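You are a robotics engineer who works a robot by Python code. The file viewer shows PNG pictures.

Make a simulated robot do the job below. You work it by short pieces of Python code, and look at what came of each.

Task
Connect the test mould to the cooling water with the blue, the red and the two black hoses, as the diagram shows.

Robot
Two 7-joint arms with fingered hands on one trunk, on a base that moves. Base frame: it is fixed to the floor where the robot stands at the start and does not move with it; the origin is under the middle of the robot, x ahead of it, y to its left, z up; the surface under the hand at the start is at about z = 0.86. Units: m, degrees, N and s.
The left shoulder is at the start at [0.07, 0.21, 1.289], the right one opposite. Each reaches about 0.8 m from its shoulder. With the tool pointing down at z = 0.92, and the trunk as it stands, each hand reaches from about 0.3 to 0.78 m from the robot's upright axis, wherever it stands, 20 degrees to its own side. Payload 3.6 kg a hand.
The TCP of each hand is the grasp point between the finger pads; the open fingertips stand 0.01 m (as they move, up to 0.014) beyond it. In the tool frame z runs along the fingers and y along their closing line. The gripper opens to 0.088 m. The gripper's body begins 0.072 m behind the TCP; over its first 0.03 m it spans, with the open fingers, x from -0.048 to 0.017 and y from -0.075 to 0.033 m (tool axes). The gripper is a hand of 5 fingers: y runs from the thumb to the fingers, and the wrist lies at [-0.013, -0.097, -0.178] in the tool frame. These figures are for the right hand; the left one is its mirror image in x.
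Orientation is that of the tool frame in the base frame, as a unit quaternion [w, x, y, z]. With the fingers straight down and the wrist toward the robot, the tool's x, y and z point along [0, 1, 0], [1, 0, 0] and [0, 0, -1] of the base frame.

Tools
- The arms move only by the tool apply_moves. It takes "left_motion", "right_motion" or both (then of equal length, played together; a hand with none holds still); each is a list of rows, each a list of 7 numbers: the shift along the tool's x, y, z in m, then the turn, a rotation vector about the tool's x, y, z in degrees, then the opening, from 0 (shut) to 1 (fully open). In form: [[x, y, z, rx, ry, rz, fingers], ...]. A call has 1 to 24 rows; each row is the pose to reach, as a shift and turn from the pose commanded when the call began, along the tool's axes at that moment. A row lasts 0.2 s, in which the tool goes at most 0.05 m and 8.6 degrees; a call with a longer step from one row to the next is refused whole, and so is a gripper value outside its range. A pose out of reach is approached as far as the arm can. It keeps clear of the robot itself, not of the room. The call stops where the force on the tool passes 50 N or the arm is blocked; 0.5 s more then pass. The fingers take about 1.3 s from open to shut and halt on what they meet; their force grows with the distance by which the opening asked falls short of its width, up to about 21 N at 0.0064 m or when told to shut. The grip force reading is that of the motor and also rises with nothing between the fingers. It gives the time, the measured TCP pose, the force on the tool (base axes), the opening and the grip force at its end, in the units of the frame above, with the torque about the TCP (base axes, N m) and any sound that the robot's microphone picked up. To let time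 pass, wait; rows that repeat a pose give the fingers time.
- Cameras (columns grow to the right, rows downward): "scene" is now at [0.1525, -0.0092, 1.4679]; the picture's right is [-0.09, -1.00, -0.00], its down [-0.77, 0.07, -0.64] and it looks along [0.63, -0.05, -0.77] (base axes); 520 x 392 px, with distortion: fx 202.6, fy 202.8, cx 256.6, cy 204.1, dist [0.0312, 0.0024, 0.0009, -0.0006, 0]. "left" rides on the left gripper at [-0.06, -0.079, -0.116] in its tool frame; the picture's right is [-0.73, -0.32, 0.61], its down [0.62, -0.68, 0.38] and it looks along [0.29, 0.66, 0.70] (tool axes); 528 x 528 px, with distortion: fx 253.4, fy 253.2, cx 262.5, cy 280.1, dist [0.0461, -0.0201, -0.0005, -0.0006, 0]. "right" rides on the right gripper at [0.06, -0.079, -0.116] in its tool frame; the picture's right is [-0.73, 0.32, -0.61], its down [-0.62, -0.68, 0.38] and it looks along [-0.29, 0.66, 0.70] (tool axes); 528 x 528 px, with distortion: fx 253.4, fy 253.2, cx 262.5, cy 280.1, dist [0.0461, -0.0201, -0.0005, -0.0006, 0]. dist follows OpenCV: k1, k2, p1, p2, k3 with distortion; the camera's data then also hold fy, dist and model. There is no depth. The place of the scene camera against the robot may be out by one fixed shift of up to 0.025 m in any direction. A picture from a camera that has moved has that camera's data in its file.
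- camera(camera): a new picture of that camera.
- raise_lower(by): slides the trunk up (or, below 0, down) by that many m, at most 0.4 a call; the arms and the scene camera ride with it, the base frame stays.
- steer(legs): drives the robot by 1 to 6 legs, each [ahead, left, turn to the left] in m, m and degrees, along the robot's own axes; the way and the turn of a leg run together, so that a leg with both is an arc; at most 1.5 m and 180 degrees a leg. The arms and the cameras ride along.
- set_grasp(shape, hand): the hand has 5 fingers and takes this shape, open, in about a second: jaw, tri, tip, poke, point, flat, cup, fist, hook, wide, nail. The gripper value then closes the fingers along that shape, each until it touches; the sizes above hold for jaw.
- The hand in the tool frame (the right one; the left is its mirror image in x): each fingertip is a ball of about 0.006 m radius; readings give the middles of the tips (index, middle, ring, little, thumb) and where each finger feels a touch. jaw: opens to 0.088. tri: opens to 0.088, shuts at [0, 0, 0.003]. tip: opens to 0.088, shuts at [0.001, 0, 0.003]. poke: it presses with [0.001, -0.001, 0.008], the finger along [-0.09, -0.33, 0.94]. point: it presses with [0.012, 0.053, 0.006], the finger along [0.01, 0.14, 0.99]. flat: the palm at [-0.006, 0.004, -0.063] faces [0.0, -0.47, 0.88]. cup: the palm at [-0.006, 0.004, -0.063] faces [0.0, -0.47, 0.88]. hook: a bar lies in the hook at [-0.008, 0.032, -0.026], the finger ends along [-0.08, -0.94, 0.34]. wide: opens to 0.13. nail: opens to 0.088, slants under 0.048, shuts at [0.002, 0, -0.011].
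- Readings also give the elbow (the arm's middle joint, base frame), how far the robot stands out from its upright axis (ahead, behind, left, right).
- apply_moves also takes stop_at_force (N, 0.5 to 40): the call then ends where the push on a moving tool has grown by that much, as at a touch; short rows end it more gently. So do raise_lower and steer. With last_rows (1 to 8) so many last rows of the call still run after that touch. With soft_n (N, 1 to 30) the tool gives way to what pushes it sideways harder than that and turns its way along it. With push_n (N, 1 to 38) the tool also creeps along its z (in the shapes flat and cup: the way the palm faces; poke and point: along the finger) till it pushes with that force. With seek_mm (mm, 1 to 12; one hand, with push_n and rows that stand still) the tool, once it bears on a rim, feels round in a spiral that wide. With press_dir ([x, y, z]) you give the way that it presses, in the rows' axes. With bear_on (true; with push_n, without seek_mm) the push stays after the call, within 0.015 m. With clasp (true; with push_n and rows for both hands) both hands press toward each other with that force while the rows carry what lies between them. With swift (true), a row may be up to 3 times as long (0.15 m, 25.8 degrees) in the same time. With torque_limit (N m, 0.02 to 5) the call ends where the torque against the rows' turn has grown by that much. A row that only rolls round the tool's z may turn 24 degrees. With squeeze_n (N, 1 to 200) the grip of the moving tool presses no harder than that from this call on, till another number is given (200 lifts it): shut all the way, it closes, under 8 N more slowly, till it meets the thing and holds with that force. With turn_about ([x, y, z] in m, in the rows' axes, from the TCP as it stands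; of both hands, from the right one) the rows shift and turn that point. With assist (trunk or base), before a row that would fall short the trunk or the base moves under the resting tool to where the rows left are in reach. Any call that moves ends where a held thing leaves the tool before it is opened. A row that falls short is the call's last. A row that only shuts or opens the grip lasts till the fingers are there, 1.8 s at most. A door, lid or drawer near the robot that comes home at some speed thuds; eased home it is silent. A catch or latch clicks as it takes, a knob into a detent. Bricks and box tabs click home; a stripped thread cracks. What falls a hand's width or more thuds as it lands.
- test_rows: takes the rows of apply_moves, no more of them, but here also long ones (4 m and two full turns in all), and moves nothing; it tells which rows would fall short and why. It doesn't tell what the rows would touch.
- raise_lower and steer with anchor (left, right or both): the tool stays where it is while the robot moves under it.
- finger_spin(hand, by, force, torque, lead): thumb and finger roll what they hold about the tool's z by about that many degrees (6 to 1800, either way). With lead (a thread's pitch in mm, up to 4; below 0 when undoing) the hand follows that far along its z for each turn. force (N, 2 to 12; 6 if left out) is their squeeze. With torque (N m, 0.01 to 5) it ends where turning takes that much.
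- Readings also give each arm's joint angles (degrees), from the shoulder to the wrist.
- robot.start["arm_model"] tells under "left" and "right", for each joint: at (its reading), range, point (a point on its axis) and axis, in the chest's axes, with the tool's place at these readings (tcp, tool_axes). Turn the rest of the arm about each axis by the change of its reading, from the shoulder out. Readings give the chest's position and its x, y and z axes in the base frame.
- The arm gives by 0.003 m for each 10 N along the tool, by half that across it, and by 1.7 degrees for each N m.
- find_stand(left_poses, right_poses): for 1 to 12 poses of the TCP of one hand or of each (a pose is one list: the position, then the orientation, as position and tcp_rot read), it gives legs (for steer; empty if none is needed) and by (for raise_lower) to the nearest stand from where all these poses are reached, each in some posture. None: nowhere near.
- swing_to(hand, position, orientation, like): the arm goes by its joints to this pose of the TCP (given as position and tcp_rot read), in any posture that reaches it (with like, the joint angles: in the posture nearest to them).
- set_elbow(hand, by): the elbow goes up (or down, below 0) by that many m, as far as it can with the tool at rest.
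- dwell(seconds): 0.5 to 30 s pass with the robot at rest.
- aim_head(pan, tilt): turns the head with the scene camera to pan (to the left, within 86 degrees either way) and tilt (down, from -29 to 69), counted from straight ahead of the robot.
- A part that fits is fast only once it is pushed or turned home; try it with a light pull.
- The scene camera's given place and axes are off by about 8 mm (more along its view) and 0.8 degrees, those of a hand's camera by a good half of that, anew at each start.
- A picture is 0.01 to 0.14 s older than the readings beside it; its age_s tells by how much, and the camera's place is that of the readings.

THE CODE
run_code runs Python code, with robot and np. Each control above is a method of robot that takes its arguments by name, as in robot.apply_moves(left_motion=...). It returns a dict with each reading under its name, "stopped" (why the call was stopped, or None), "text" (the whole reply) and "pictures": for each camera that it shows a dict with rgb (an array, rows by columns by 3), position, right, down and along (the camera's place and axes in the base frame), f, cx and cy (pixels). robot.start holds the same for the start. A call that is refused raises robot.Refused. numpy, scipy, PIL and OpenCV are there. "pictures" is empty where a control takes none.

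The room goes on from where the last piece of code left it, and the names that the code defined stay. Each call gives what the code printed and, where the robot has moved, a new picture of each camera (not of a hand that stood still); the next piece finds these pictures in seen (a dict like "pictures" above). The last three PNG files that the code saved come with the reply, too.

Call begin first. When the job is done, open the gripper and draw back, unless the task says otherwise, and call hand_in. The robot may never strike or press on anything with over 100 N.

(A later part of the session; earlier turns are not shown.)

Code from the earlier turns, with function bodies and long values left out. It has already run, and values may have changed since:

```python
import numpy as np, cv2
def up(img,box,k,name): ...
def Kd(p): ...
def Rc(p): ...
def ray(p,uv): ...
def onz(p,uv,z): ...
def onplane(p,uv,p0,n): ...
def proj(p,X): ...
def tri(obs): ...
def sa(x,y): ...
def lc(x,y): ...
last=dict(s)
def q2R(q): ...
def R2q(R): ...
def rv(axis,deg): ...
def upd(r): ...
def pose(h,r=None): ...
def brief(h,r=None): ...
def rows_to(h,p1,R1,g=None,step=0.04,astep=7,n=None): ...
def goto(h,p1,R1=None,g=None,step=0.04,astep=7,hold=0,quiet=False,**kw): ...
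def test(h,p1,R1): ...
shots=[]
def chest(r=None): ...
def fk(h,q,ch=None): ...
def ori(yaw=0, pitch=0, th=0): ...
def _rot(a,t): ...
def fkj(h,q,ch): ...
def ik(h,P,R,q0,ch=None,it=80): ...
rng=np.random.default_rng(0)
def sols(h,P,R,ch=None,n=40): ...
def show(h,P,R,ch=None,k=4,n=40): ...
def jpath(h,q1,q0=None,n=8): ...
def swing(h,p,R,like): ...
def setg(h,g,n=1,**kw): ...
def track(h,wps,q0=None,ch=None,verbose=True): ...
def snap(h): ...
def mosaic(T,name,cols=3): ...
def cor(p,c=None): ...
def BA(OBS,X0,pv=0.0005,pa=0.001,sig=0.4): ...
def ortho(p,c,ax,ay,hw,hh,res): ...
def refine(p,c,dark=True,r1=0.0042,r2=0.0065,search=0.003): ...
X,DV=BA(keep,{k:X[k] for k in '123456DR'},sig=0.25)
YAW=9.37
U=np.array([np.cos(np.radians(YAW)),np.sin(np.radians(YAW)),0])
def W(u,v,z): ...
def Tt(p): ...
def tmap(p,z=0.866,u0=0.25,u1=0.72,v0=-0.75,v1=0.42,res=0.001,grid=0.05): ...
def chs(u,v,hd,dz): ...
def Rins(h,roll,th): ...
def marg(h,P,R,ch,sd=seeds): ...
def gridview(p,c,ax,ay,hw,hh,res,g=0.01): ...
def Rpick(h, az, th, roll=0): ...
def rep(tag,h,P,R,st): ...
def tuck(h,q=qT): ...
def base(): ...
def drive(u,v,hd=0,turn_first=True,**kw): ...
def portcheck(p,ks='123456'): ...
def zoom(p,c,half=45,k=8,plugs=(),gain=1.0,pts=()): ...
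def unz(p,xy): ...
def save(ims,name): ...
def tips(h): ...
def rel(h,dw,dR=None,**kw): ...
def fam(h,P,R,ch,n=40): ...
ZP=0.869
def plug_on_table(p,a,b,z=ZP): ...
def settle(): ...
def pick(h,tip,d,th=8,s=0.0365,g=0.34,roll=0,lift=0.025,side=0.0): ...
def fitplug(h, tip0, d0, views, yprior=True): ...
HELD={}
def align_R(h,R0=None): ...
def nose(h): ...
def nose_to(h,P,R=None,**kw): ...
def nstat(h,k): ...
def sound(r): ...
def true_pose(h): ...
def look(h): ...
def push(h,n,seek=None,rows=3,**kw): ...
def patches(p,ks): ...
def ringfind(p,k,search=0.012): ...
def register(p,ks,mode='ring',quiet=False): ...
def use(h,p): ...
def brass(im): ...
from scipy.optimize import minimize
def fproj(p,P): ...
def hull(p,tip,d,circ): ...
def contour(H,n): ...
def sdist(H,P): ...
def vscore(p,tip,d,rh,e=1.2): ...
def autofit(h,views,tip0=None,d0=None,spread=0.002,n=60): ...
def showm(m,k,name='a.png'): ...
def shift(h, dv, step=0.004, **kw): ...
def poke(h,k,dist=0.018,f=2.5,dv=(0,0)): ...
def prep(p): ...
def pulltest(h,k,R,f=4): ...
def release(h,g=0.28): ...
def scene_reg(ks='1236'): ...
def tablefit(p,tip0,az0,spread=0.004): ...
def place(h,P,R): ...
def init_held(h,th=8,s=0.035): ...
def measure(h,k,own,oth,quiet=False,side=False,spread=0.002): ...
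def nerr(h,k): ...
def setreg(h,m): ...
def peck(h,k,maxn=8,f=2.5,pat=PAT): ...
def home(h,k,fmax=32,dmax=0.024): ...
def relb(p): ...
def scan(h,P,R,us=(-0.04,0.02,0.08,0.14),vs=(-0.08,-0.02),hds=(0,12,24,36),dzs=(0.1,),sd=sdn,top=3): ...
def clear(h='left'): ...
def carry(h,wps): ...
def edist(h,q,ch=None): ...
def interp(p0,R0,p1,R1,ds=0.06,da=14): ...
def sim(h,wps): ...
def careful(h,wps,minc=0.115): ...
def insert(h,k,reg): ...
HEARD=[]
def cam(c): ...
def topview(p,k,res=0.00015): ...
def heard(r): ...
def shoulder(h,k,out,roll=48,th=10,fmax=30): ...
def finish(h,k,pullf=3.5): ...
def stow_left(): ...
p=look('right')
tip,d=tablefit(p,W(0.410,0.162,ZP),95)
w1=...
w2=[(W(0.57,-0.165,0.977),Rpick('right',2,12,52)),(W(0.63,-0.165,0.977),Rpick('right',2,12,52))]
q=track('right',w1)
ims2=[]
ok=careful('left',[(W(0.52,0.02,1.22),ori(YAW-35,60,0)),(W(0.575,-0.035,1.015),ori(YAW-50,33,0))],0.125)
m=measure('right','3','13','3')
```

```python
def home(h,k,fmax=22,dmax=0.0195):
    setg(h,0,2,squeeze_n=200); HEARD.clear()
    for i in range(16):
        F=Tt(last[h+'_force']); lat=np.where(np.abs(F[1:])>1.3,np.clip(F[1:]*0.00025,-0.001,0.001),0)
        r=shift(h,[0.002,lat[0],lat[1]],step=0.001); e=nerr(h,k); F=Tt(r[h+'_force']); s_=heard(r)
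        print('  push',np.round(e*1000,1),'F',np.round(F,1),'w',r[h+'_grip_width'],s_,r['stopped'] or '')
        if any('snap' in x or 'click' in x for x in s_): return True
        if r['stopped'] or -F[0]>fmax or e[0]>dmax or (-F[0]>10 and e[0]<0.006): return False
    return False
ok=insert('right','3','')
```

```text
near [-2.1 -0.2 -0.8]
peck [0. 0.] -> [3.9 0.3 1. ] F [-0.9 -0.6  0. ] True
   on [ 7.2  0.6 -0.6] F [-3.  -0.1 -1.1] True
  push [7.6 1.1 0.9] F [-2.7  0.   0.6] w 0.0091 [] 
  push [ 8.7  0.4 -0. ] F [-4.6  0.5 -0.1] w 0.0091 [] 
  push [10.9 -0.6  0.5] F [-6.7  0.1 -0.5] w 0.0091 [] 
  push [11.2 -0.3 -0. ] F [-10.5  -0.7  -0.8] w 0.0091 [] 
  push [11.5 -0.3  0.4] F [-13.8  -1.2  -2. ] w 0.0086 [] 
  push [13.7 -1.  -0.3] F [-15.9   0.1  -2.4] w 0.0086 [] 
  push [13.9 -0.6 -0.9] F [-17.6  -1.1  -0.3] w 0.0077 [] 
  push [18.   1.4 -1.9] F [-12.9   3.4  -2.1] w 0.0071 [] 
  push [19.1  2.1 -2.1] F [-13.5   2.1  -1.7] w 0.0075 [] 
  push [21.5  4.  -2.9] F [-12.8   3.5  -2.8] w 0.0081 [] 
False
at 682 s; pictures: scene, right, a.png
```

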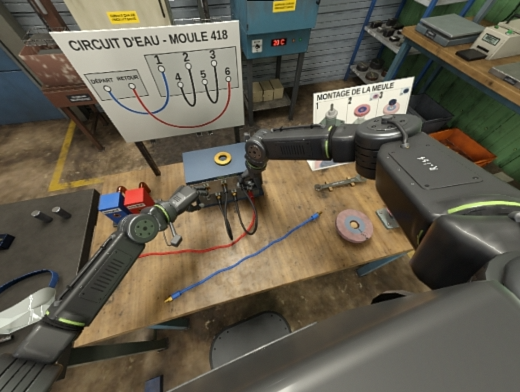

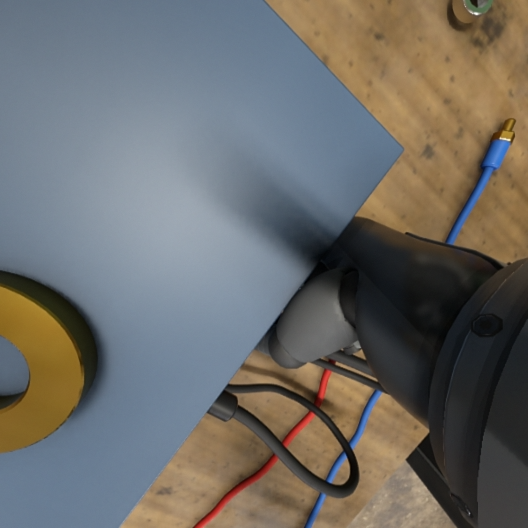

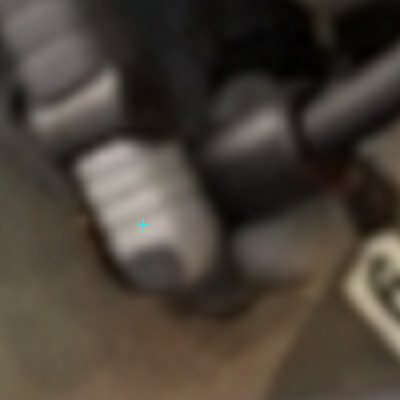

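```python
shift('right',[-0.006,0,0],step=0.002); print(Tt(last['right_force']))
setg('right',0.3,2); R=pose('right')[1]
r=shift('right',Tt(-R[:,2]*0.032)+[-0.008,0,0.004],step=0.005,stop_at_force=5); print(r['stopped'],heard(r))
goto('right',W(0.585,-0.195,1.025),Rins('right',36,8),quiet=True)
upd(robot.set_grasp(shape='tip',hand='right')); setg('right',0.27,3)
pr=register(look('right'),'1'); save([topview(pr,k) for k in '2356'],'a.png')
```

```text
[ 0.7287  6.8731 -3.5   ]
None []
reg right [0.  0.4 0.3] res px [-0.  0.]
at 692 s; pictures: scene, right, a.png
```

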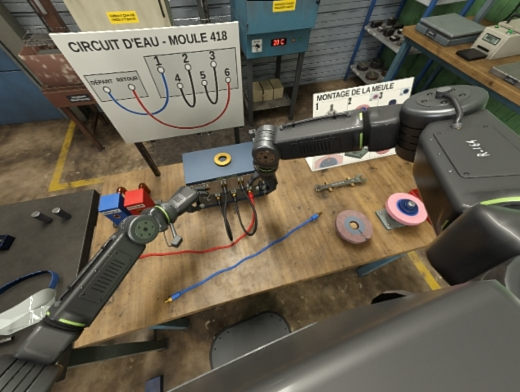

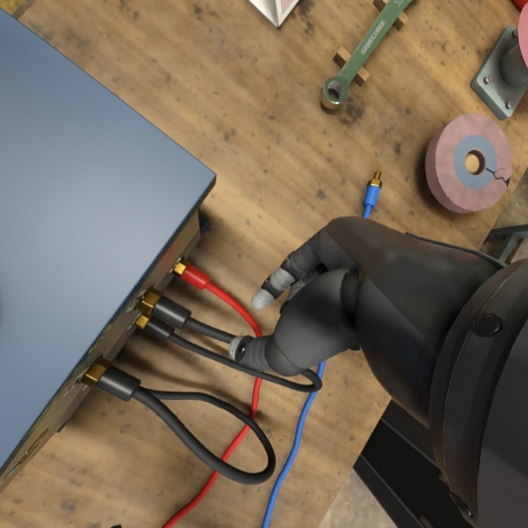

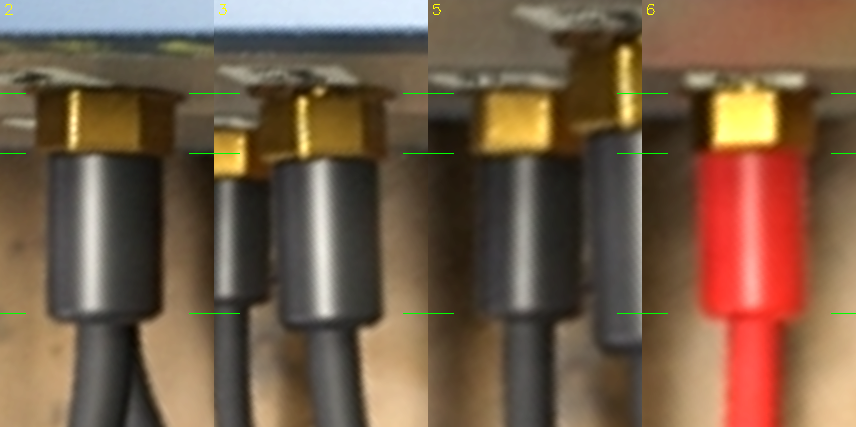

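```python
ok=shoulder('right','3',0.0005,fmax=28); print(ok)
pl=look('left'); save([zoom(pl,X['3']-U*0.02,30,8,[],1.5)],'a.png')
```

```text
off [-0.3487 -1.1199 -0.3488] None
grip 0.0 [-1.6 -0.5 -0.2] None
  push [ 0.3 -0.2  0.2] F [-2.5  0.6 -0.1] w 0.0 [] 
  push [ 0.2 -1.   0.2] F [-8.4  0.5  0.2] w 0.0 [] 
  push [ 0.8 -0.1 -0.7] F [-11.9  -0.1   0.9] w 0.0 [] 
  push [ 3.1 -1.   0. ] F [-11.8   0.1   0.5] w 0.0 [] 
  push [ 2.5 -0.3  0.1] F [-15.2  -0.2  -0.4] w 0.0 [] 
  push [ 4.9 -0.6  0.6] F [-20.7  -1.6  -0.7] w 0.0 [] 
  push [ 5.8 -0.7  0.1] F [-23.4   0.8  -0.1] w 0.0 [] 
  push [ 6.1 -0.7  0. ] F [-24.9   0.6  -1. ] w 0.0 [] 
  push [5.9 0.1 0.2] F [-29.   -0.7  -0.7] w 0.0 [] 
False
at 707 s; pictures: scene, right, left, a.png
```

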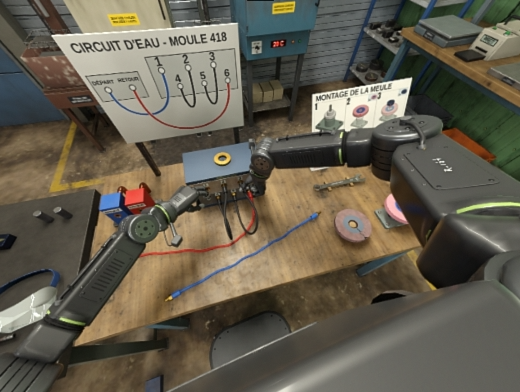

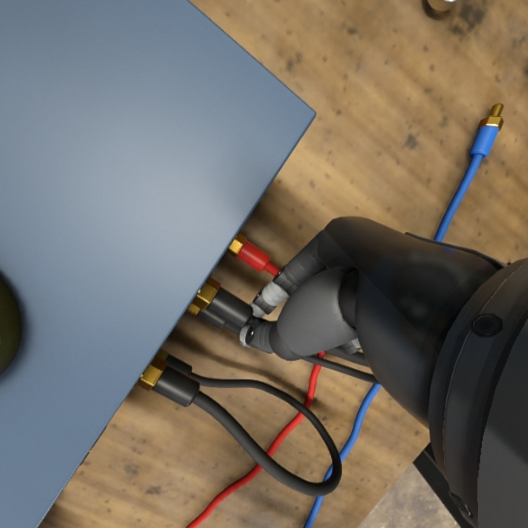

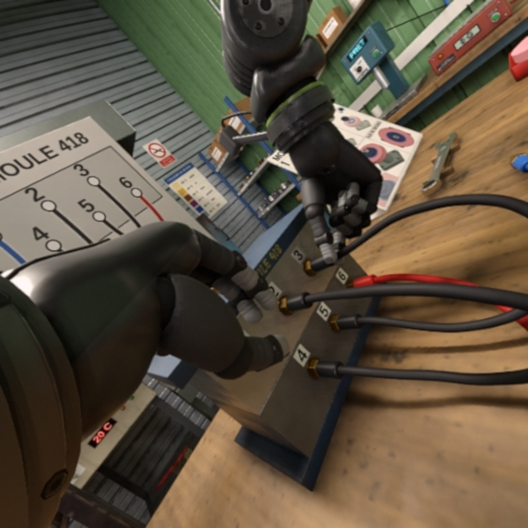

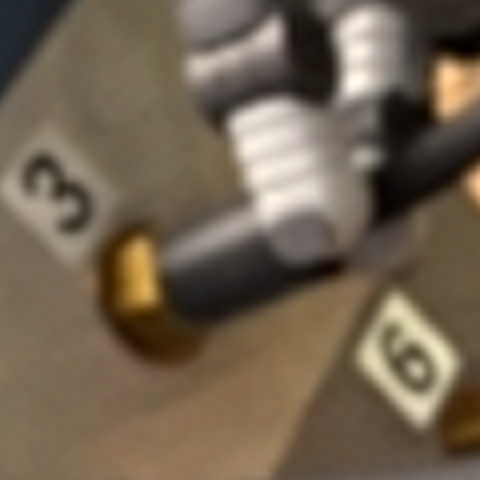

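```python
SLOG=[]
def upd(r):
    for k,v in r.items():
        if k!='pictures': last[k]=v
    s_=sound(r)
    if s_: SLOG.append((r.get('t'),s_)); print('   SOUND',r.get('t'),s_)
    return r
pa=register(true_pose('right'),'1')
for i in range(8):
    r=shift('right',[-0.003 if Tt(last['right_force'])[0]<-8 else -0.0015,0,0],step=0.001); F=Tt(r['right_force']); print(np.round(F,1))
    if F[0]>-2: break
release('right')
goto('right',W(0.585,-0.16,1.025),Rins('right',33,8),quiet=True); pb=register(look('right'),'1')
save([topview(pa,k,0.0001) for k in '23']+[topview(pb,k,0.0001) for k in '23'],'a.png')
```

```text
reg right [ 0.1  4.5 13.1] res px [-0.   0.1]
[-23.7   0.7   0.2]
[-19.4   0.5  -0.2]
[-10.7  -0.9   0.5]
[-5.1  0.6 -0.7]
[-2.6  1.2 -0.2]
[ 1.7  0.2 -0.4]
released None []
reg right [-1.4  1.2  0.4] res px [0.  0.1]
at 718 s; pictures: scene, right, left, a.png
```

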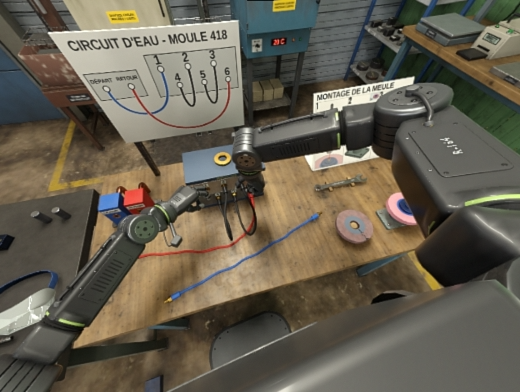

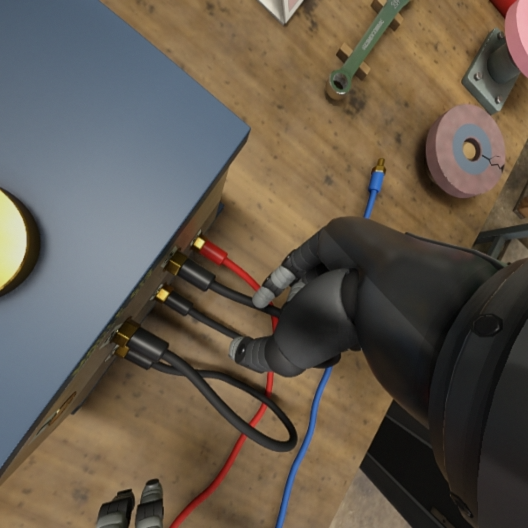

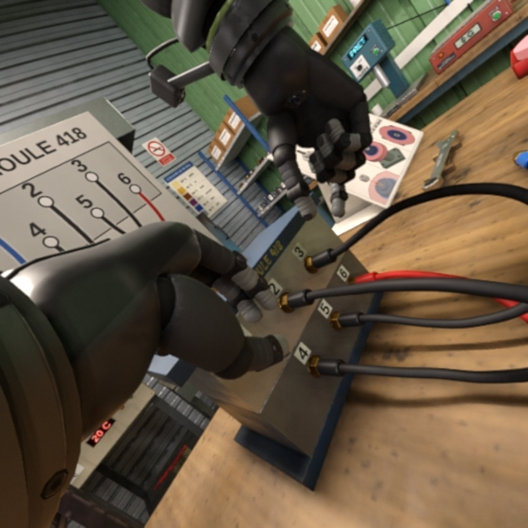

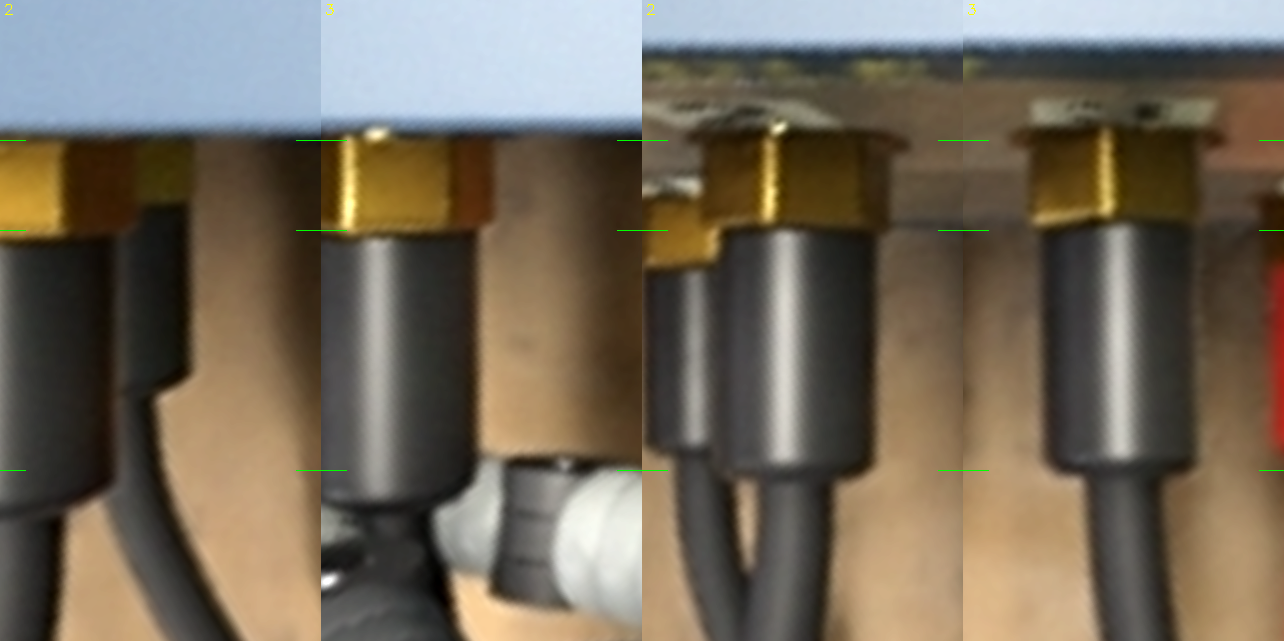

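```python
def pulltest(h,k,R,f=6):
    P=X[k]-U*0.022-R@np.array([0,-0.0005,0.002])
    goto(h,P-R[:,2]*0.025,R,g=0.3,step=0.012,quiet=True); look(h)
    r=goto(h,P,R,step=0.003,stop_at_force=4,quiet=True); look(h); e=Tt(P-pose(h)[0])
    if np.linalg.norm(e[1:])>0.0012: shift(h,[0,e[1],e[2]])
    r=setg(h,0,3,squeeze_n=14); p0=look(h)['tool'][0]; print('grip',r[h+'_grip_width'],np.round(Tt(r[h+'_force']),1))
    for i in range(10):
        F=Tt(last[h+'_force']); lat=np.where(np.abs(F[1:])>1.0,np.clip(F[1:]*0.00025,-0.001,0.001),0)
        r=shift(h,[-0.0012,lat[0],lat[1]],step=0.001); r=upd(robot.dwell(seconds=0.5)); F=Tt(r[h+'_mean force']); e=Tt(true_pose(h)['tool'][0]-p0)
        print('  pull',np.round(F,1),np.round(e*1000,1))
        if F[0]>f or e[0]<-0.006: break
    shift(h,[0.003,0,0]); release(h)
pulltest('right','3',Rins('right',45,12))
goto('right',W(0.585,-0.16,1.025),Rins('right',33,8),quiet=True); pb=register(look('right'),'1')
save([topview(pb,k,0.00015) for k in '2356'],'a.png'); print(HEARD,SLOG)
```

```text
grip 0.0106 [ 0.9 -1.3  0.1]
  pull [ 3.3 -1.1  0.2] [-0.5 -0.3  0.2]
  pull [ 3.9 -0.5  0.4] [-0.8 -0.5  0.2]
  pull [ 6.5  0.1 -0.1] [-0.7 -0.8 -1.6]
released None []
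reg right [-0.4  0.2  0.1] res px [0. 0.]
[] []
at 734 s; pictures: scene, a.png
```

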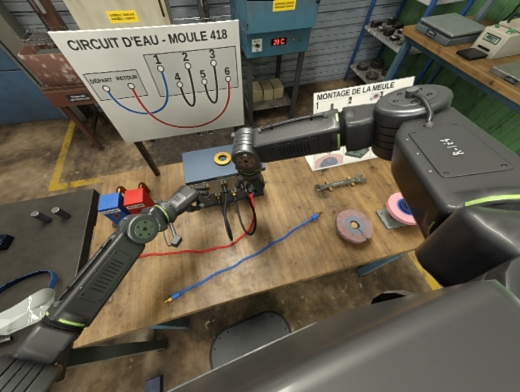

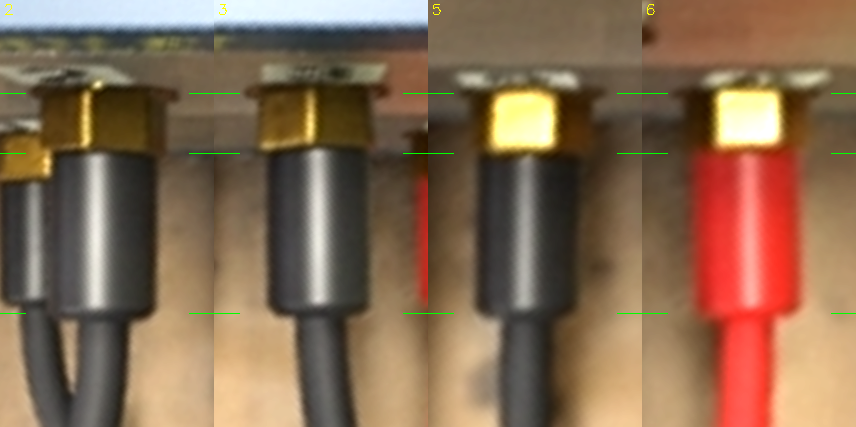

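```python
goto('right',W(0.50,-0.16,1.08),Rpick('right',40,8,40),quiet=True)
upd(robot.set_grasp(shape='tri',hand='right')); setg('right',0.3,2)
stow_left(); print(last['stands out'])
sdi=[[55,20,-85,70,60,-60,145],[70,20,-105,70,75,-50,150]]
for tag,P in [('R',W(0.629,0.195,0.93)),('D',W(0.629,0.27,0.93))]:
    print(tag); scan('right',P,Rins('right',48,9),us=(0.03,0.08,0.13),vs=(-0.04,0.0),hds=(15,25,35),sd=sdi,top=5)
```

```text
left p [0.4711 0.0431 1.3726] F [0.1, 0.5, 0.1] T [0.01, 0.02, 0.02] w 0.0178 gf 0.1 q [2.4, 10.7, -19.7, 137.8, 61.8, -15.0, -0.9] stop None
  clear 0.253 [0.1429 0.1887 1.0882]
[0.498, 0.267, 0.32, 0.492]
R
    (22, (0.03, -0.04, 25, 0.1), [59, 1, -76, 29, 64, -56, 150])
    (16, (0.03, 0.0, 25, 0.1), [56, 13, -76, 47, 60, -59, 156])
    (13, (0.08, -0.04, 15, 0.1), [62, -10, -98, 30, 77, -52, 156])
    (13, (0.08, 0.0, 15, 0.1), [54, 2, -79, 48, 55, -61, 159])
    (9, (0.03, -0.04, 35, 0.1), [53, 22, -71, 54, 58, -60, 163])
D
    (12, (0.03, 0.0, 35, 0.1), [56, 14, -73, 42, 60, -58, 160])
    (10, (0.08, 0.0, 25, 0.1), [55, 1, -75, 40, 54, -60, 162])
    (8, (0.13, 0.0, 15, 0.1), [53, -12, -79, 38, 50, -61, 164])
    (4, (0.08, -0.04, 35, 0.1), [53, 9, -70, 46, 51, -62, 168])
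    (3, (0.13, -0.04, 25, 0.1), [53, -5, -73, 42, 47, -63, 169])
at 747 s; pictures: scene, right, left
```

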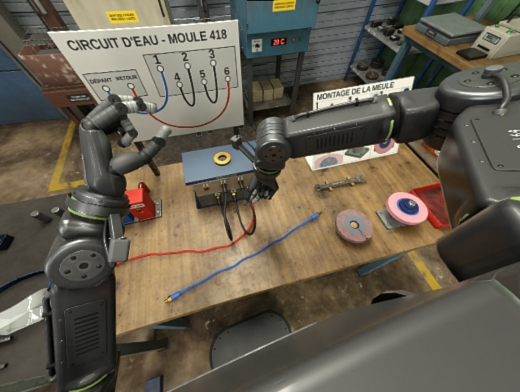

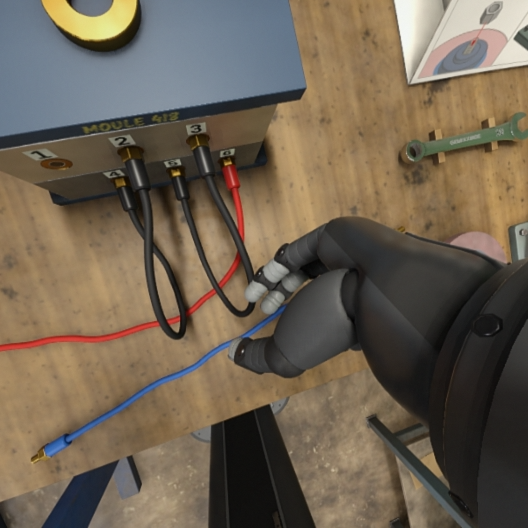

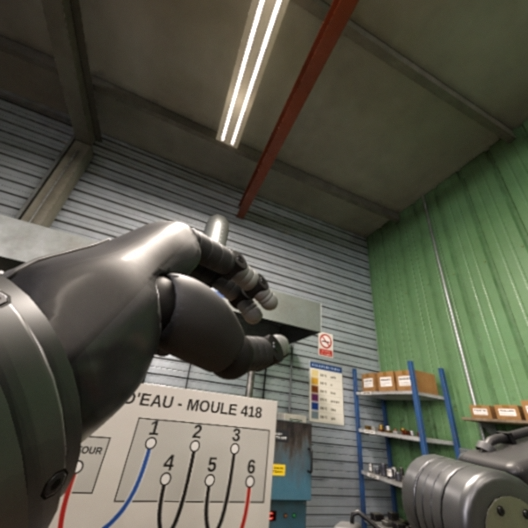

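```python
seqR=[(W(0.51,0.31,0.871),Rpick('right',105,7)),(W(0.53,0.27,0.91),Rpick('right',70,9,20)),(W(0.55,0.22,0.93),Rpick('right',35,9,38)),(W(0.575,0.195,0.93),Rins('right',48,9)),(W(0.635,0.195,0.93),Rins('right',48,9))]
seqD=[(W(0.36,0.11,0.871),Rpick('right',105,7)),(W(0.44,0.2,0.91),Rpick('right',70,9,20)),(W(0.52,0.26,0.93),Rpick('right',35,9,38)),(W(0.575,0.27,0.93),Rins('right',42,9)),(W(0.635,0.27,0.93),Rins('right',42,9))]
for st in [(0.06,-0.02,33,0.07),(0.06,-0.02,33,0.1)]:
    print(st); track('right',seqR,[63,0,-118,50,-140,50,-65],chs(*st))
st=(0.0,-0.03,22,0.1); print(st); track('right',seqD[:2],[66,10,-122,80,-150,52,-60],chs(*st))
st=(0.09,-0.02,33,0.1); print(st); track('right',seqD[1:],[66,10,-122,80,-140,52,-50],chs(*st))
Pf,Rf=W(0.50,-0.28,1.12),Rpick('right',70,10,45)
q1=track('right',[(Pf,Rf)]); q2=q1+[0,0,0,0,-180,-2*q1[5],-180]; print(q2); jpath('right',q2,q1,7)
```

```text
(0.06, -0.02, 33, 0.07)
   [  66.   -2. -120.   57. -144.   54.  -63.] m20 elb [0.43 0.09 1.22] wr [0.38 0.32 1.05]
   [  68.    8. -106.   63. -123.   66.  -53.] m15 elb [0.47 0.06 1.24] wr [0.44 0.32 1.11]
   [  65.   24.  -95.   76. -115.   66.  -28.] m15 elb [ 0.51 -0.02  1.23] wr [0.5  0.26 1.13]
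   [  60.   31.  -90.   84. -123.   61.    9.] m20 elb [ 0.52 -0.06  1.22] wr [0.51 0.22 1.12]
   [  61.   29.  -88.   70. -115.   58.   -5.] m23 elb [ 0.52 -0.04  1.23] wr [0.57 0.23 1.12]
(0.06, -0.02, 33, 0.1)
   [  61.   -5. -121.   48. -145.   50.  -64.] m18 elb [0.41 0.09 1.23] wr [0.38 0.32 1.05]
   [  65.    5. -106.   56. -124.   63.  -55.] m18 elb [0.46 0.06 1.25] wr [0.44 0.32 1.11]
   [  62.   22.  -96.   71. -117.   62.  -29.] m19 elb [ 0.5  -0.01  1.25] wr [0.5  0.26 1.13]
   [  57.   29.  -90.   78. -124.   58.    7.] m23 elb [ 0.51 -0.05  1.24] wr [0.51 0.22 1.12]
   [  59.   26.  -88.   64. -116.   55.   -7.] m26 elb [ 0.51 -0.03  1.24] wr [0.57 0.23 1.12]
(0.0, -0.03, 22, 0.1)
   [  68.    7. -137.   95. -164.   68.  -37.] m0 elb [ 0.42 -0.04  1.25] wr [0.26 0.1  1.05]
   [  70.    0. -118.   66. -121.   60.  -48.] m21 elb [ 0.4  -0.    1.27] wr [0.36 0.24 1.11]
(0.09, -0.02, 33, 0.1)
   [  65.   14. -115.   92. -135.   73.  -26.] m8 elb [0.52 0.03 1.25] wr [0.36 0.24 1.11]
   [  62.   15.  -99.   73. -119.   64.  -19.] m17 elb [0.51 0.03 1.24] wr [0.46 0.29 1.13]
   [  60.   12.  -92.   62. -121.   65.    7.] m16 elb [0.5  0.04 1.24] wr [0.49 0.31 1.12]
   [  61.    8.  -90.   45. -115.   61.   -8.] m20 elb [0.49 0.06 1.24] wr [0.55 0.32 1.12]
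   [  90.   64. -105.  107.   96.  -72.   72.] m9 elb [ 0.41 -0.47  1.38] wr [ 0.58 -0.25  1.31]
[  90.3456   64.1095 -104.9449  106.6628  -83.6415   71.6076 -108.2839]
  tcp [ 0.54 -0.19  1.12] elb [ 0.41 -0.47  1.38] wr [ 0.58 -0.25  1.31]
  tcp [ 0.65 -0.19  1.13] elb [ 0.41 -0.47  1.38] wr [ 0.58 -0.25  1.31]
  tcp [ 0.72 -0.16  1.19] elb [ 0.41 -0.47  1.38] wr [ 0.58 -0.25  1.31]
  tcp [ 0.71 -0.1   1.25] elb [ 0.41 -0.47  1.38] wr [ 0.58 -0.25  1.31]
  tcp [ 0.64 -0.06  1.26] elb [ 0.41 -0.47  1.38] wr [ 0.58 -0.25  1.31]
  tcp [ 0.56 -0.09  1.19] elb [ 0.41 -0.47  1.38] wr [ 0.58 -0.25  1.31]
  tcp [ 0.54 -0.19  1.12] elb [ 0.41 -0.47  1.38] wr [ 0.58 -0.25  1.31]
at 747 s; pictures: none, as the robot has not moved
```

```python
Pf=W(0.47,-0.28,1.13)
goto('right',Pf,Rf); q1=np.array(last['right_joint angles']); q2=q1+[0,0,0,0,-180,-2*q1[5],-180]
swing('right',Pf,Rf,q2)
if last['right_joint angles'][5]>0:
    goto('right',W(0.48,-0.12,1.09),Rpick('right',60,10,40))
    drive(0.055,-0.025,33,turn_first=True); clear(); print(Tt(pose('right')[0]))
    wps=[(W(0.50,0.22,1.0),Rpick('right',95,8,20)),(W(0.515,0.275,0.915),Rpick('right',102,8,5))]
    track('right',wps)
```

```text
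right p [ 0.5105 -0.203   1.131 ] F [0.3, -1.0, -0.2] T [-0.02, 0.04, -0.02] w 0.0258 gf 0.1 q [92.1, 69.2, -105.2, 115.0, 95.4, -72.4, 75.0] stop None
  !! err 0.0036 0.5 None
right p [ 0.5087 -0.2009  1.1296] F [-0.2, 0.1, -0.2] T [0.02, 0.02, 0.0] w 0.0258 gf 0.0 q [89.9, 69.0, -102.7, 115.1, -85.5, 73.4, -104.3] stop None
 elbow [0.388, -0.4862, 1.3821]
right p [ 0.4923 -0.0383  1.0907] F [-0.2, -0.2, 0.5] T [0.0, -0.01, 0.0] w 0.0258 gf 0.0 q [83.8, 42.6, -102.0, 114.3, -101.2, 69.0, -65.5] stop None
base [ 0.0619 -0.0305 32.73  ] None elbows [0.0089 0.2472 1.0905] [ 0.5355 -0.191   1.3589]
axis to partition 0.165 elbow [0.0093 0.2482 1.0888]
[0.4509 0.1319 1.0908]
   [  78.   21. -109.   89. -122.   65.  -67.] m16 elb [0.52 0.   1.32] wr [0.44 0.25 1.2 ]
   [  68.    5. -116.   66. -141.   57.  -64.] m23 elb [0.46 0.06 1.26] wr [0.4  0.29 1.1 ]
at 757 s; pictures: scene, right, left
```

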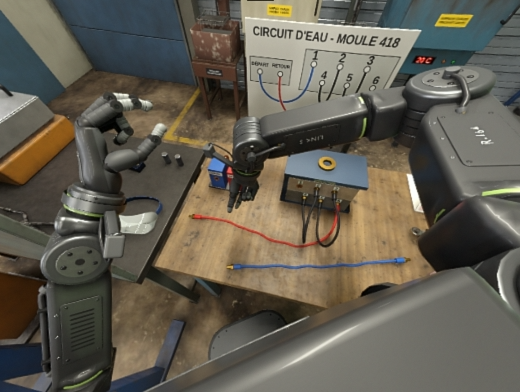

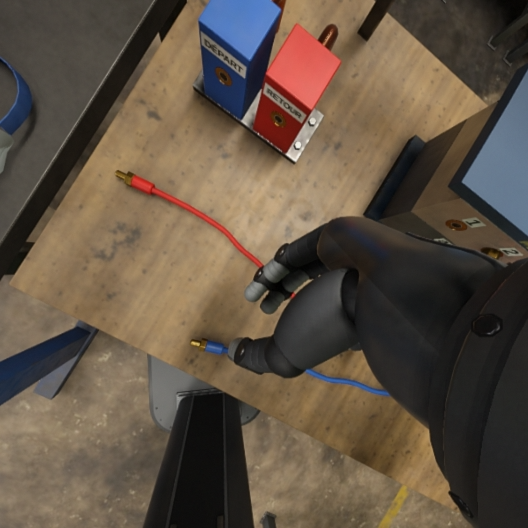

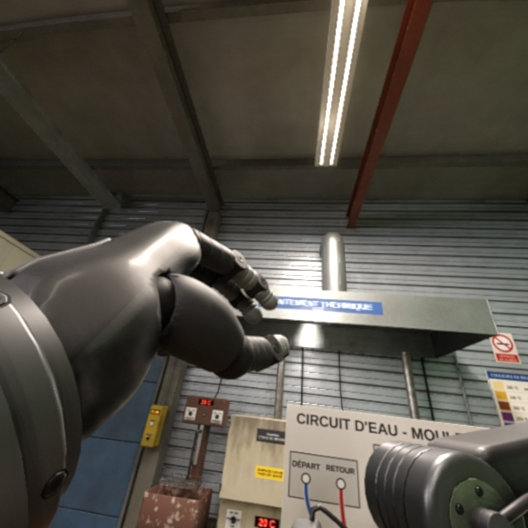

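```python
p=cor(dict(seen['right'],cam='right')); print(Tt(onz(p,(115,173),ZP)),Tt(onz(p,(152,190),ZP)))
carry('right',wps); p=look('right'); p=register(p,'DR','dark')
tip,d=tablefit(p,W(0.50,0.343,ZP),100,0.007)
save([zoom(p,tip-d*0.02,45,4,[(tip,d)])],'a.png'); clear('right')
```

```text
[0.4974 0.3403 0.869 ] [0.5045 0.2925 0.869 ]
right p [0.4588 0.3007 1.0004] F [-0.1, 0.1, -0.1] T [0.03, -0.02, -0.01] w 0.0258 gf 0.1 q [77.6, 21.3, -108.8, 90.3, -122.7, 65.4, -66.4] stop None
right p [0.4629 0.3538 0.9154] F [-0.1, 0.1, 0.3] T [-0.04, 0.0, 0.0] w 0.0258 gf 0.1 q [68.0, 6.6, -115.7, 68.8, -142.4, 57.2, -63.3] stop None
None
reg right [-3.3 -1.1  2.2] res px [-0.7 -0.4  2.   0.9]
table plug [0.4956 0.3394 0.869 ] az 97.8 score 0.39
axis to partition 0.219 elbow [ 0.4708 -0.0208  1.2624]
at 762 s; pictures: scene, right, left, a.png
```

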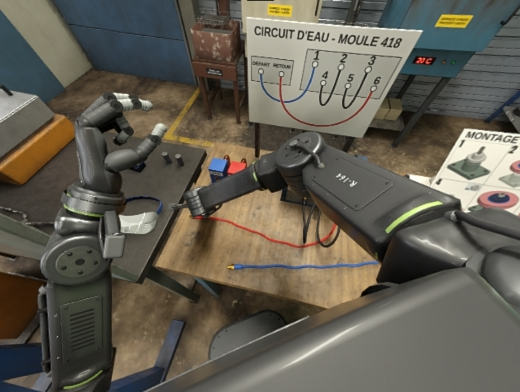

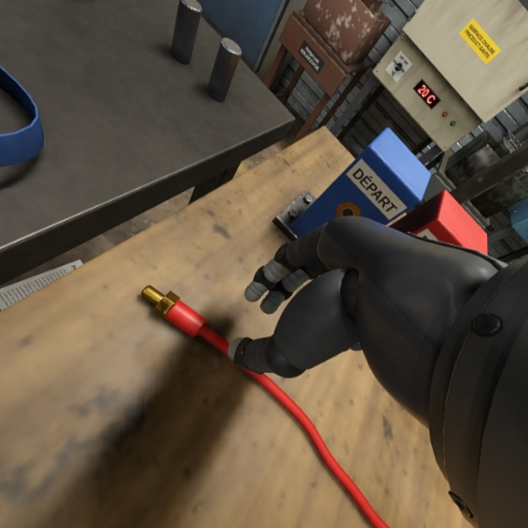

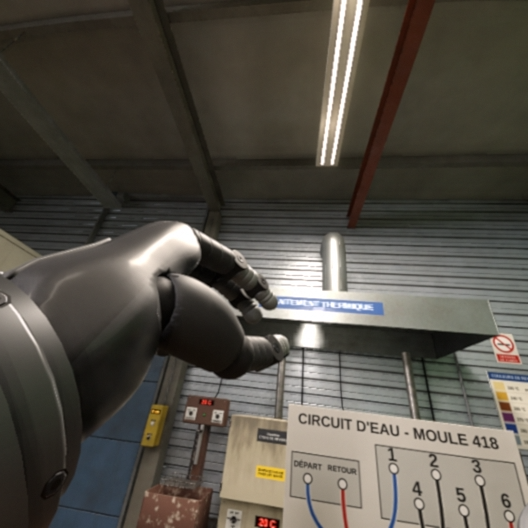

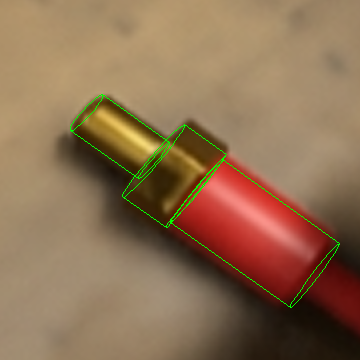

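```python
p=look('right'); tip,d=tablefit(p,W(0.498,0.34,ZP),98,0.005)
ok=pick('right',tip+U*0.0006,d,s=0.036,th=7,g=0.3)
if ok:
    setg('right',0,3,squeeze_n=16)
    carry('right',[(W(0.52,0.27,0.91),Rpick('right',70,9,20)),(W(0.545,0.22,0.93),Rpick('right',35,9,36)),(W(0.575,0.195,0.93),Rpick('right',-2,9,40))])
```

```text
table plug [0.4982 0.34   0.869 ] az 97.5 score 0.39
  !! err 0.0088 0.4 stopped in row 11 (right hand): the force on the tool changed by as much as was asked; the commanded pose now lies on the row's line, as far along as the tool got
[[0.5211 0.3154 0.8678]
 [0.5233 0.3008 0.8669]
 [0.4831 0.3018 0.8688]] [None, [-0.011, 0.0168, 0.0106], None, None, None]
right p [0.4472 0.3824 0.8704] F [0.4, 0.0, 2.6] T [0.0, -0.03, -0.03] w 0.0101 gf 7.7 q [53.6, -5.5, -103.8, 45.1, -156.7, 58.7, -66.9] stop None
[[0.5129 0.3143 0.8677]
 [0.5153 0.2988 0.8662]
 [0.4902 0.3031 0.8674]] [[0.0081, 0.0062, 0.0034], [-0.007, 0.0063, 0.0046], None, None, [0.0001, -0.0101, 0.0035]]
right p [0.4488 0.3816 0.8932] F [-0.7, 0.2, -0.1] T [0.0, -0.03, -0.02] w 0.0101 gf 7.9 q [56.4, -1.9, -103.2, 53.9, -155.8, 63.7, -66.3] stop None
[[0.0081, 0.0106, 0.0038], [-0.0076, 0.011, 0.0033], [-0.0208, -0.0036, -0.0548], [-0.0304, -0.0048, -0.0587], [-0.0001, -0.0134, 0.003]] [[0.0079, 0.0063, 0.003], [-0.0071, 0.0072, 0.002], None, None, [0.0, -0.01, 0.0035]]
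right p [0.4692 0.3519 0.9107] F [0.3, 0.2, -0.9] T [-0.01, 0.01, 0.01] w 0.008 gf 16.0 q [58.0, 5.4, -92.9, 57.4, -135.3, 69.0, -58.2] stop None
right p [0.5012 0.3023 0.9299] F [-0.1, 0.9, -0.1] T [0.0, 0.02, 0.02] w 0.0078 gf 16.3 q [55.6, 20.4, -84.8, 71.5, -125.6, 70.1, -30.5] stop None
  !! err 0.0036 0.5 None
right p [0.5362 0.2888 0.9313] F [-0.6, -0.7, -0.6] T [0.01, -0.02, 0.02] w 0.0082 gf 16.4 q [54.0, 22.4, -82.5, 72.3, -127.7, 71.1, 4.7] stop None
  !! err 0.0031 0.2 None
[[0.0059, 0.0074, 0.004], [-0.0058, 0.0053, 0.0035], None, None, [0.0013, -0.0086, 0.0033]]
at 777 s; pictures: scene, right
```

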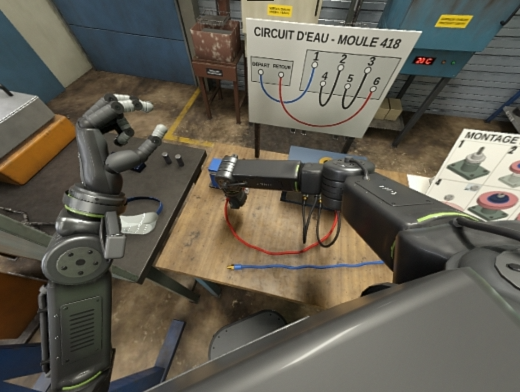

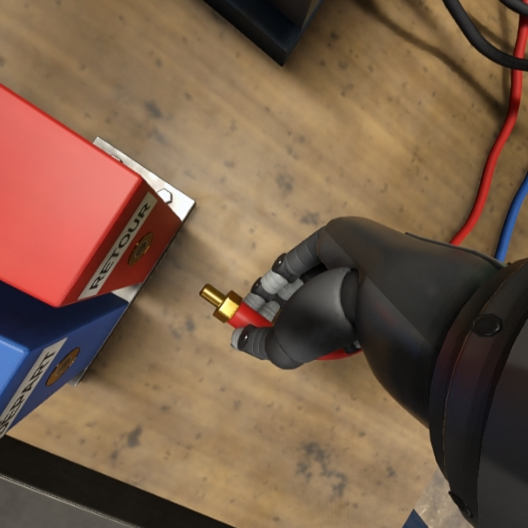

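```python
def ownfit(h,p,ytip,ydir,n=300):
    prep(p); tp,tR=pose(h); t0,d0=HELD[h]
    def un(x):
        d=np.array([d0[0],ydir+0.03*x[4],d0[2]+0.03*x[3]]); d/=np.linalg.norm(d)
        return tp+tR@np.array([t0[0]+0.001*x[0],ytip+0.001*x[2],t0[2]+0.001*x[1]]),tR@d
    def f(x,e):
        tip,d=un(x); c=tR.T@(tip-d*0.035-tp)
        return 0.01*(x[2]/0.5)**2+0.004*x[4]**2+0.002*((c[2]-0.002)/0.003)**2+0.002*x[5]**2-vscore(p,tip,d,0.0088+0.0004*x[5],e)
    st=[np.r_[rng.normal(0,2),rng.normal(0,4),0,rng.normal(0,3),0,0] for _ in range(n)]; st.sort(key=lambda x:f(x,2.5)); best=None
    for x in st[:3]:
        for e in (2.5,1.2): x=minimize(f,x,args=(e,),method='Nelder-Mead',options=dict(initial_simplex=np.vstack([x,x+np.eye(6)*0.8]),xatol=0.03,fatol=1e-4,maxfev=600)).x
        if best is None or f(x,1.2)<best[0]: best=(f(x,1.2),x)
    tip,d=un(best[1]); HELD[h]=(tR.T@(tip-tp),tR.T@d); print('own fit',round(-best[0],2),np.round(HELD[h][0]*1000,1),np.round(HELD[h][1],3)); return tip,d
init_held('right',s=0.0355,th=8)
p=register(look('right'),'DR'); use('right',p); print(last['right_fingertips'])
for y in (-0.001,-0.003): t,d=ownfit('right',p,y,(y+0.0017)/0.035); nstat('right','R')
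save([zoom(p,t-d*0.02,36,7,[(t,d)],1.3)]+patches(p,'DR'),'a.png')
```

```text
reg right [-0.1 -0.2  0.1] res px [-0.  -0.   0.1  0. ]
[[0.005, 0.0092, 0.0047], [-0.0061, 0.0095, 0.0026], [-0.0208, -0.0036, -0.0548], [-0.0304, -0.0048, -0.0587], [0.001, -0.0134, 0.0018]]
own fit 0.47 [35.5 -1.1  6.8] [0.986 0.036 0.161]
nose-port mm [-40.    2.7  -0.4] dir [ 0.9979 -0.0602 -0.0243] F [ 0.1 -0.7 -0.1] w 0.0081 stop None
own fit 0.46 [35.9 -3.1  3.8] [ 0.995 -0.011  0.097]
nose-port mm [-40.1   2.2   3.3] dir [ 0.9963 -0.0658  0.0554] F [ 0.1 -0.7 -0.1] w 0.0081 stop None
at 778 s; pictures: scene, a.png
```

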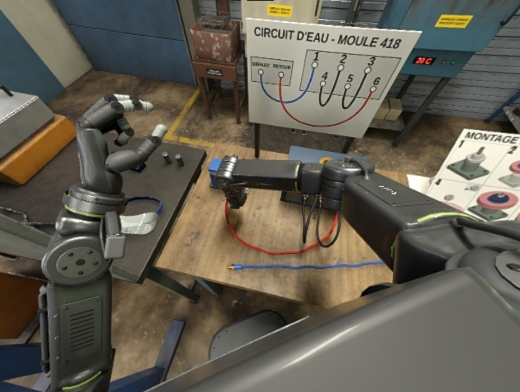

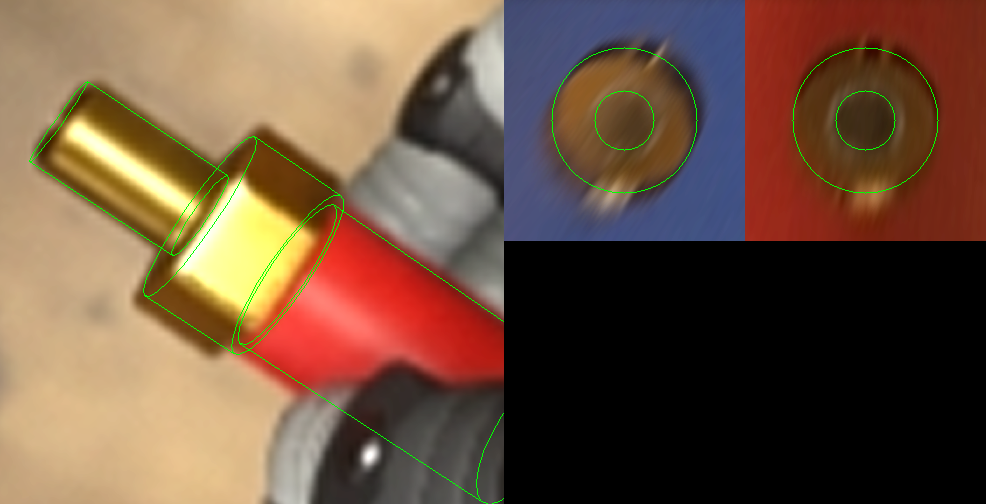

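```python
t,d=ownfit('right',p,-0.0018,0.0)
nose_to('right',X['R']-U*0.034,step=0.005,quiet=True)
p=register(look('right'),'DR'); use('right',p); t,d=ownfit('right',p,-0.0018,0.0); nstat('right','R'); setreg('right',(p,))
PZ=[(0,0),(0,1.8),(0,-1.8),(0,3.5),(0,-3.5)]
ok=peck('right','R',8,pat=PZ); print(ok); brief('right')
```

```text
own fit 0.47 [35.6 -1.9  5.6] [0.991 0.016 0.132]
reg right [-0.8 -0.2  0.7] res px [-0.   0.1  0.1 -0.1]
own fit 0.41 [32.9 -2.  15.2] [0.92  0.004 0.391]
nose-port mm [-35.4   6.5  -7.6] dir [ 0.9638  0.178  -0.1987] F [ 0.4 -0.3 -0.7] w 0.0081 stop None
near [-2.5 -0.6  0.5]
peck [0. 0.] -> [-2.1  1.9 -0.8] F [-1.6 -0.1 -0.4] True
peck [0. 0.] -> [-1.8 -1.9  0.9] F [-2.5  0.1 -1.1] True
peck [0. 0.] -> [-0.8  2.   0.1] F [-1.5  0.3 -0.6] True
peck [0. 0.] -> [-0.4 -3.1 -0.8] F [-1.8  0.1 -0.4] True
peck [0. 0.] -> [-0.7  2.8  0.9] F [-2.5  0.2  0.3] True
peck [0. 0.] -> [-1.1  0.1  0.4] F [-1.8 -0.3 -1.4] True
peck [0.  1.8] -> [-2.3 -2.2  3.1] F [-1.2 -0.2  0.3] True
False
right p [0.5768 0.282  0.9391] F [-1.1, -0.4, 0.3] T [-0.03, 0.01, -0.02] w 0.0073 gf 15.9 q [56.2, 24.1, -81.4, 66.9, -122.9, 69.1, -6.6] stop stopped in row 8 (right hand): the force on the tool changed by as much as was asked; the commanded pose now lies on the row's line, as far along as the tool got
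at 805 s; pictures: scene, right
```

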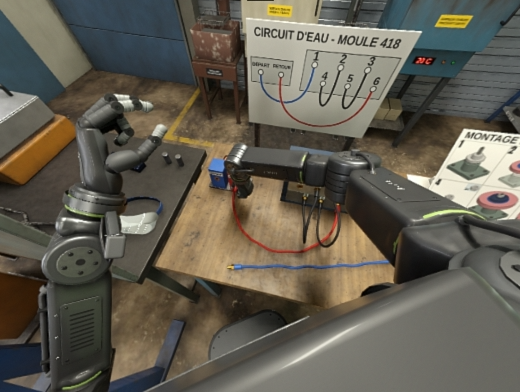

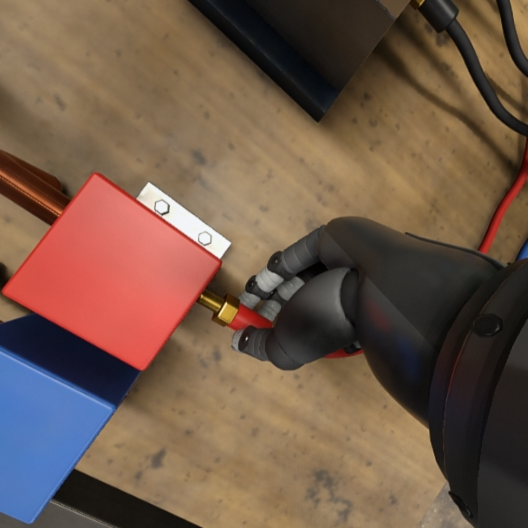

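```python
shift('right',[-0.032,0,0],step=0.008); p3=register(look('right'),'DR'); use('right',p3)
print(last['right_fingertips'],last['right_touch'],last['right_grip_width'])
Rs=[q for q in shots if q['cam']=='right']
ids=[Rs[i] for i in range(len(Rs)) if Rs[i]['id'] in (p['id'],p['id']-1)]+[Rs[-1]]
save([cv2.resize(cv2.convertScaleAbs(q['rgb'][255:365,185:315],alpha=1.5),None,fx=4,fy=4,interpolation=cv2.INTER_CUBIC) for q in ids],'a.png')
```

```text
reg right [-0.7 -0.2  0.5] res px [-0.2 -0.   0.2  0. ]
[[0.0092, 0.0092, 0.0036], [-0.0057, 0.0101, 0.0035], [-0.0208, -0.0036, -0.0548], [-0.0304, -0.0048, -0.0587], [0.0012, -0.0138, 0.0023]] [[0.0093, 0.0037, 0.0038], [-0.0064, 0.0064, 0.0031], None, None, [0.003, -0.0104, 0.003]] 0.0071
at 807 s; pictures: scene, right, a.png
```

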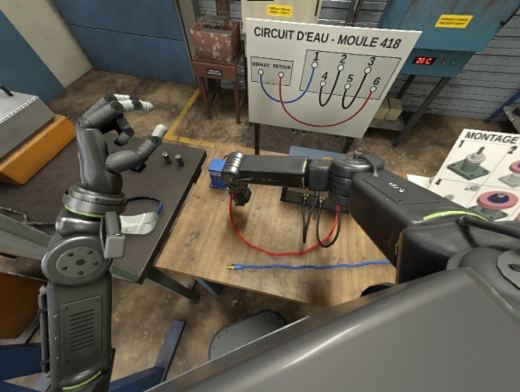

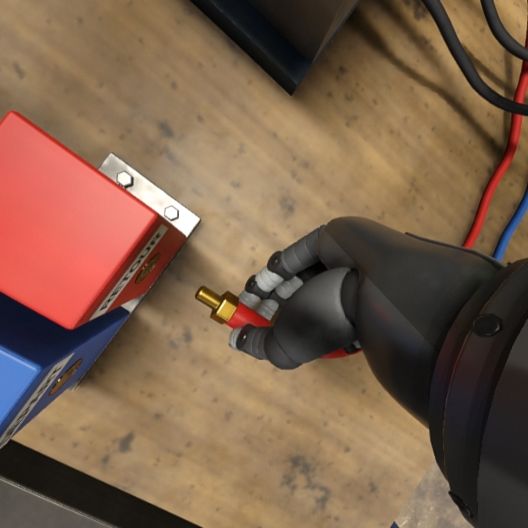

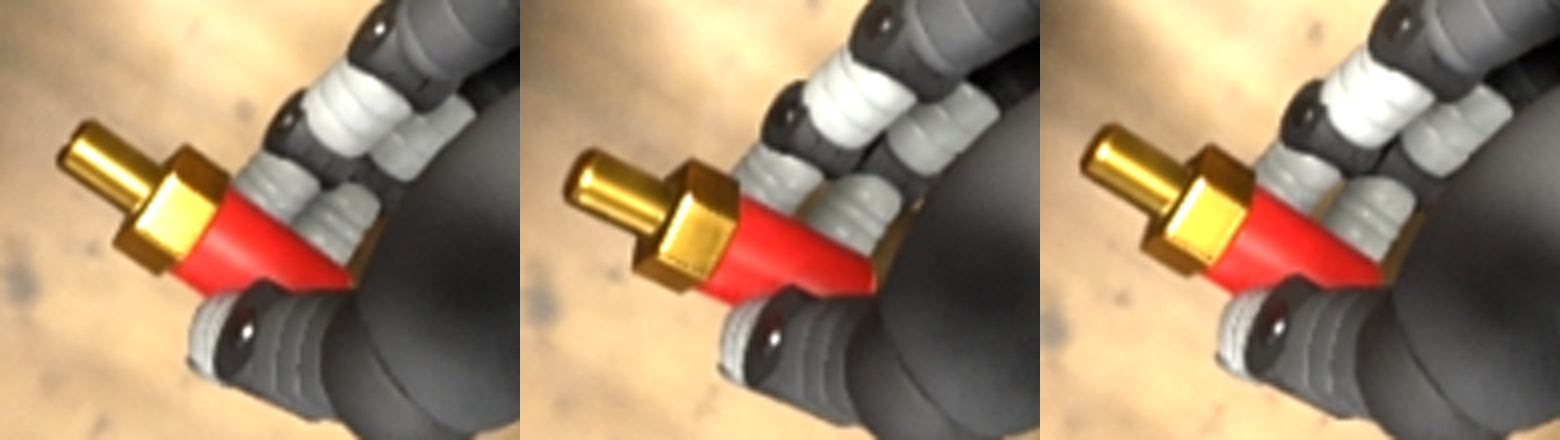

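```python
setg('right',0,4,squeeze_n=200); T=[]
for dv in [(0,0,0),(0.006,0,0),(-0.006,0.002,0),(0.006,-0.002,0.002),(-0.006,0,-0.002),(0,0,0)]:
    shift('right',dv); q=look('right'); T.append(cv2.resize(cv2.convertScaleAbs(q['rgb'][265:355,185:295],alpha=1.5),None,fx=4,fy=4,interpolation=cv2.INTER_CUBIC))
    print(np.array(last['right_fingertips'])[[0,1,4]].ravel()*1000,last['right_grip_width'])
mosaic(T,'a.png',3)
```

```text
[  1.6  10.    4.2  -7.7   6.6   1.7   5.  -11.4   1.7] 0.0086
[  2.6   7.8   3.7  -7.7  10.    2.9  -6.1 -12.8   1.3] 0.0057
[  2.8   7.4   3.8  -7.7  10.    2.9  -6.1 -12.8   1.3] 0.0057
[  2.8   6.4   4.5  -7.7  10.    2.9  -6.7 -12.7   2.6] 0.0057
[  4.7   6.7   4.2  -7.7  10.    2.9  -6.7 -12.7   2.6] 0.0057
[  4.7   6.7   4.2  -7.7  10.    2.9  -6.7 -12.7   2.6] 0.0057
at 815 s; pictures: scene, a.png
```

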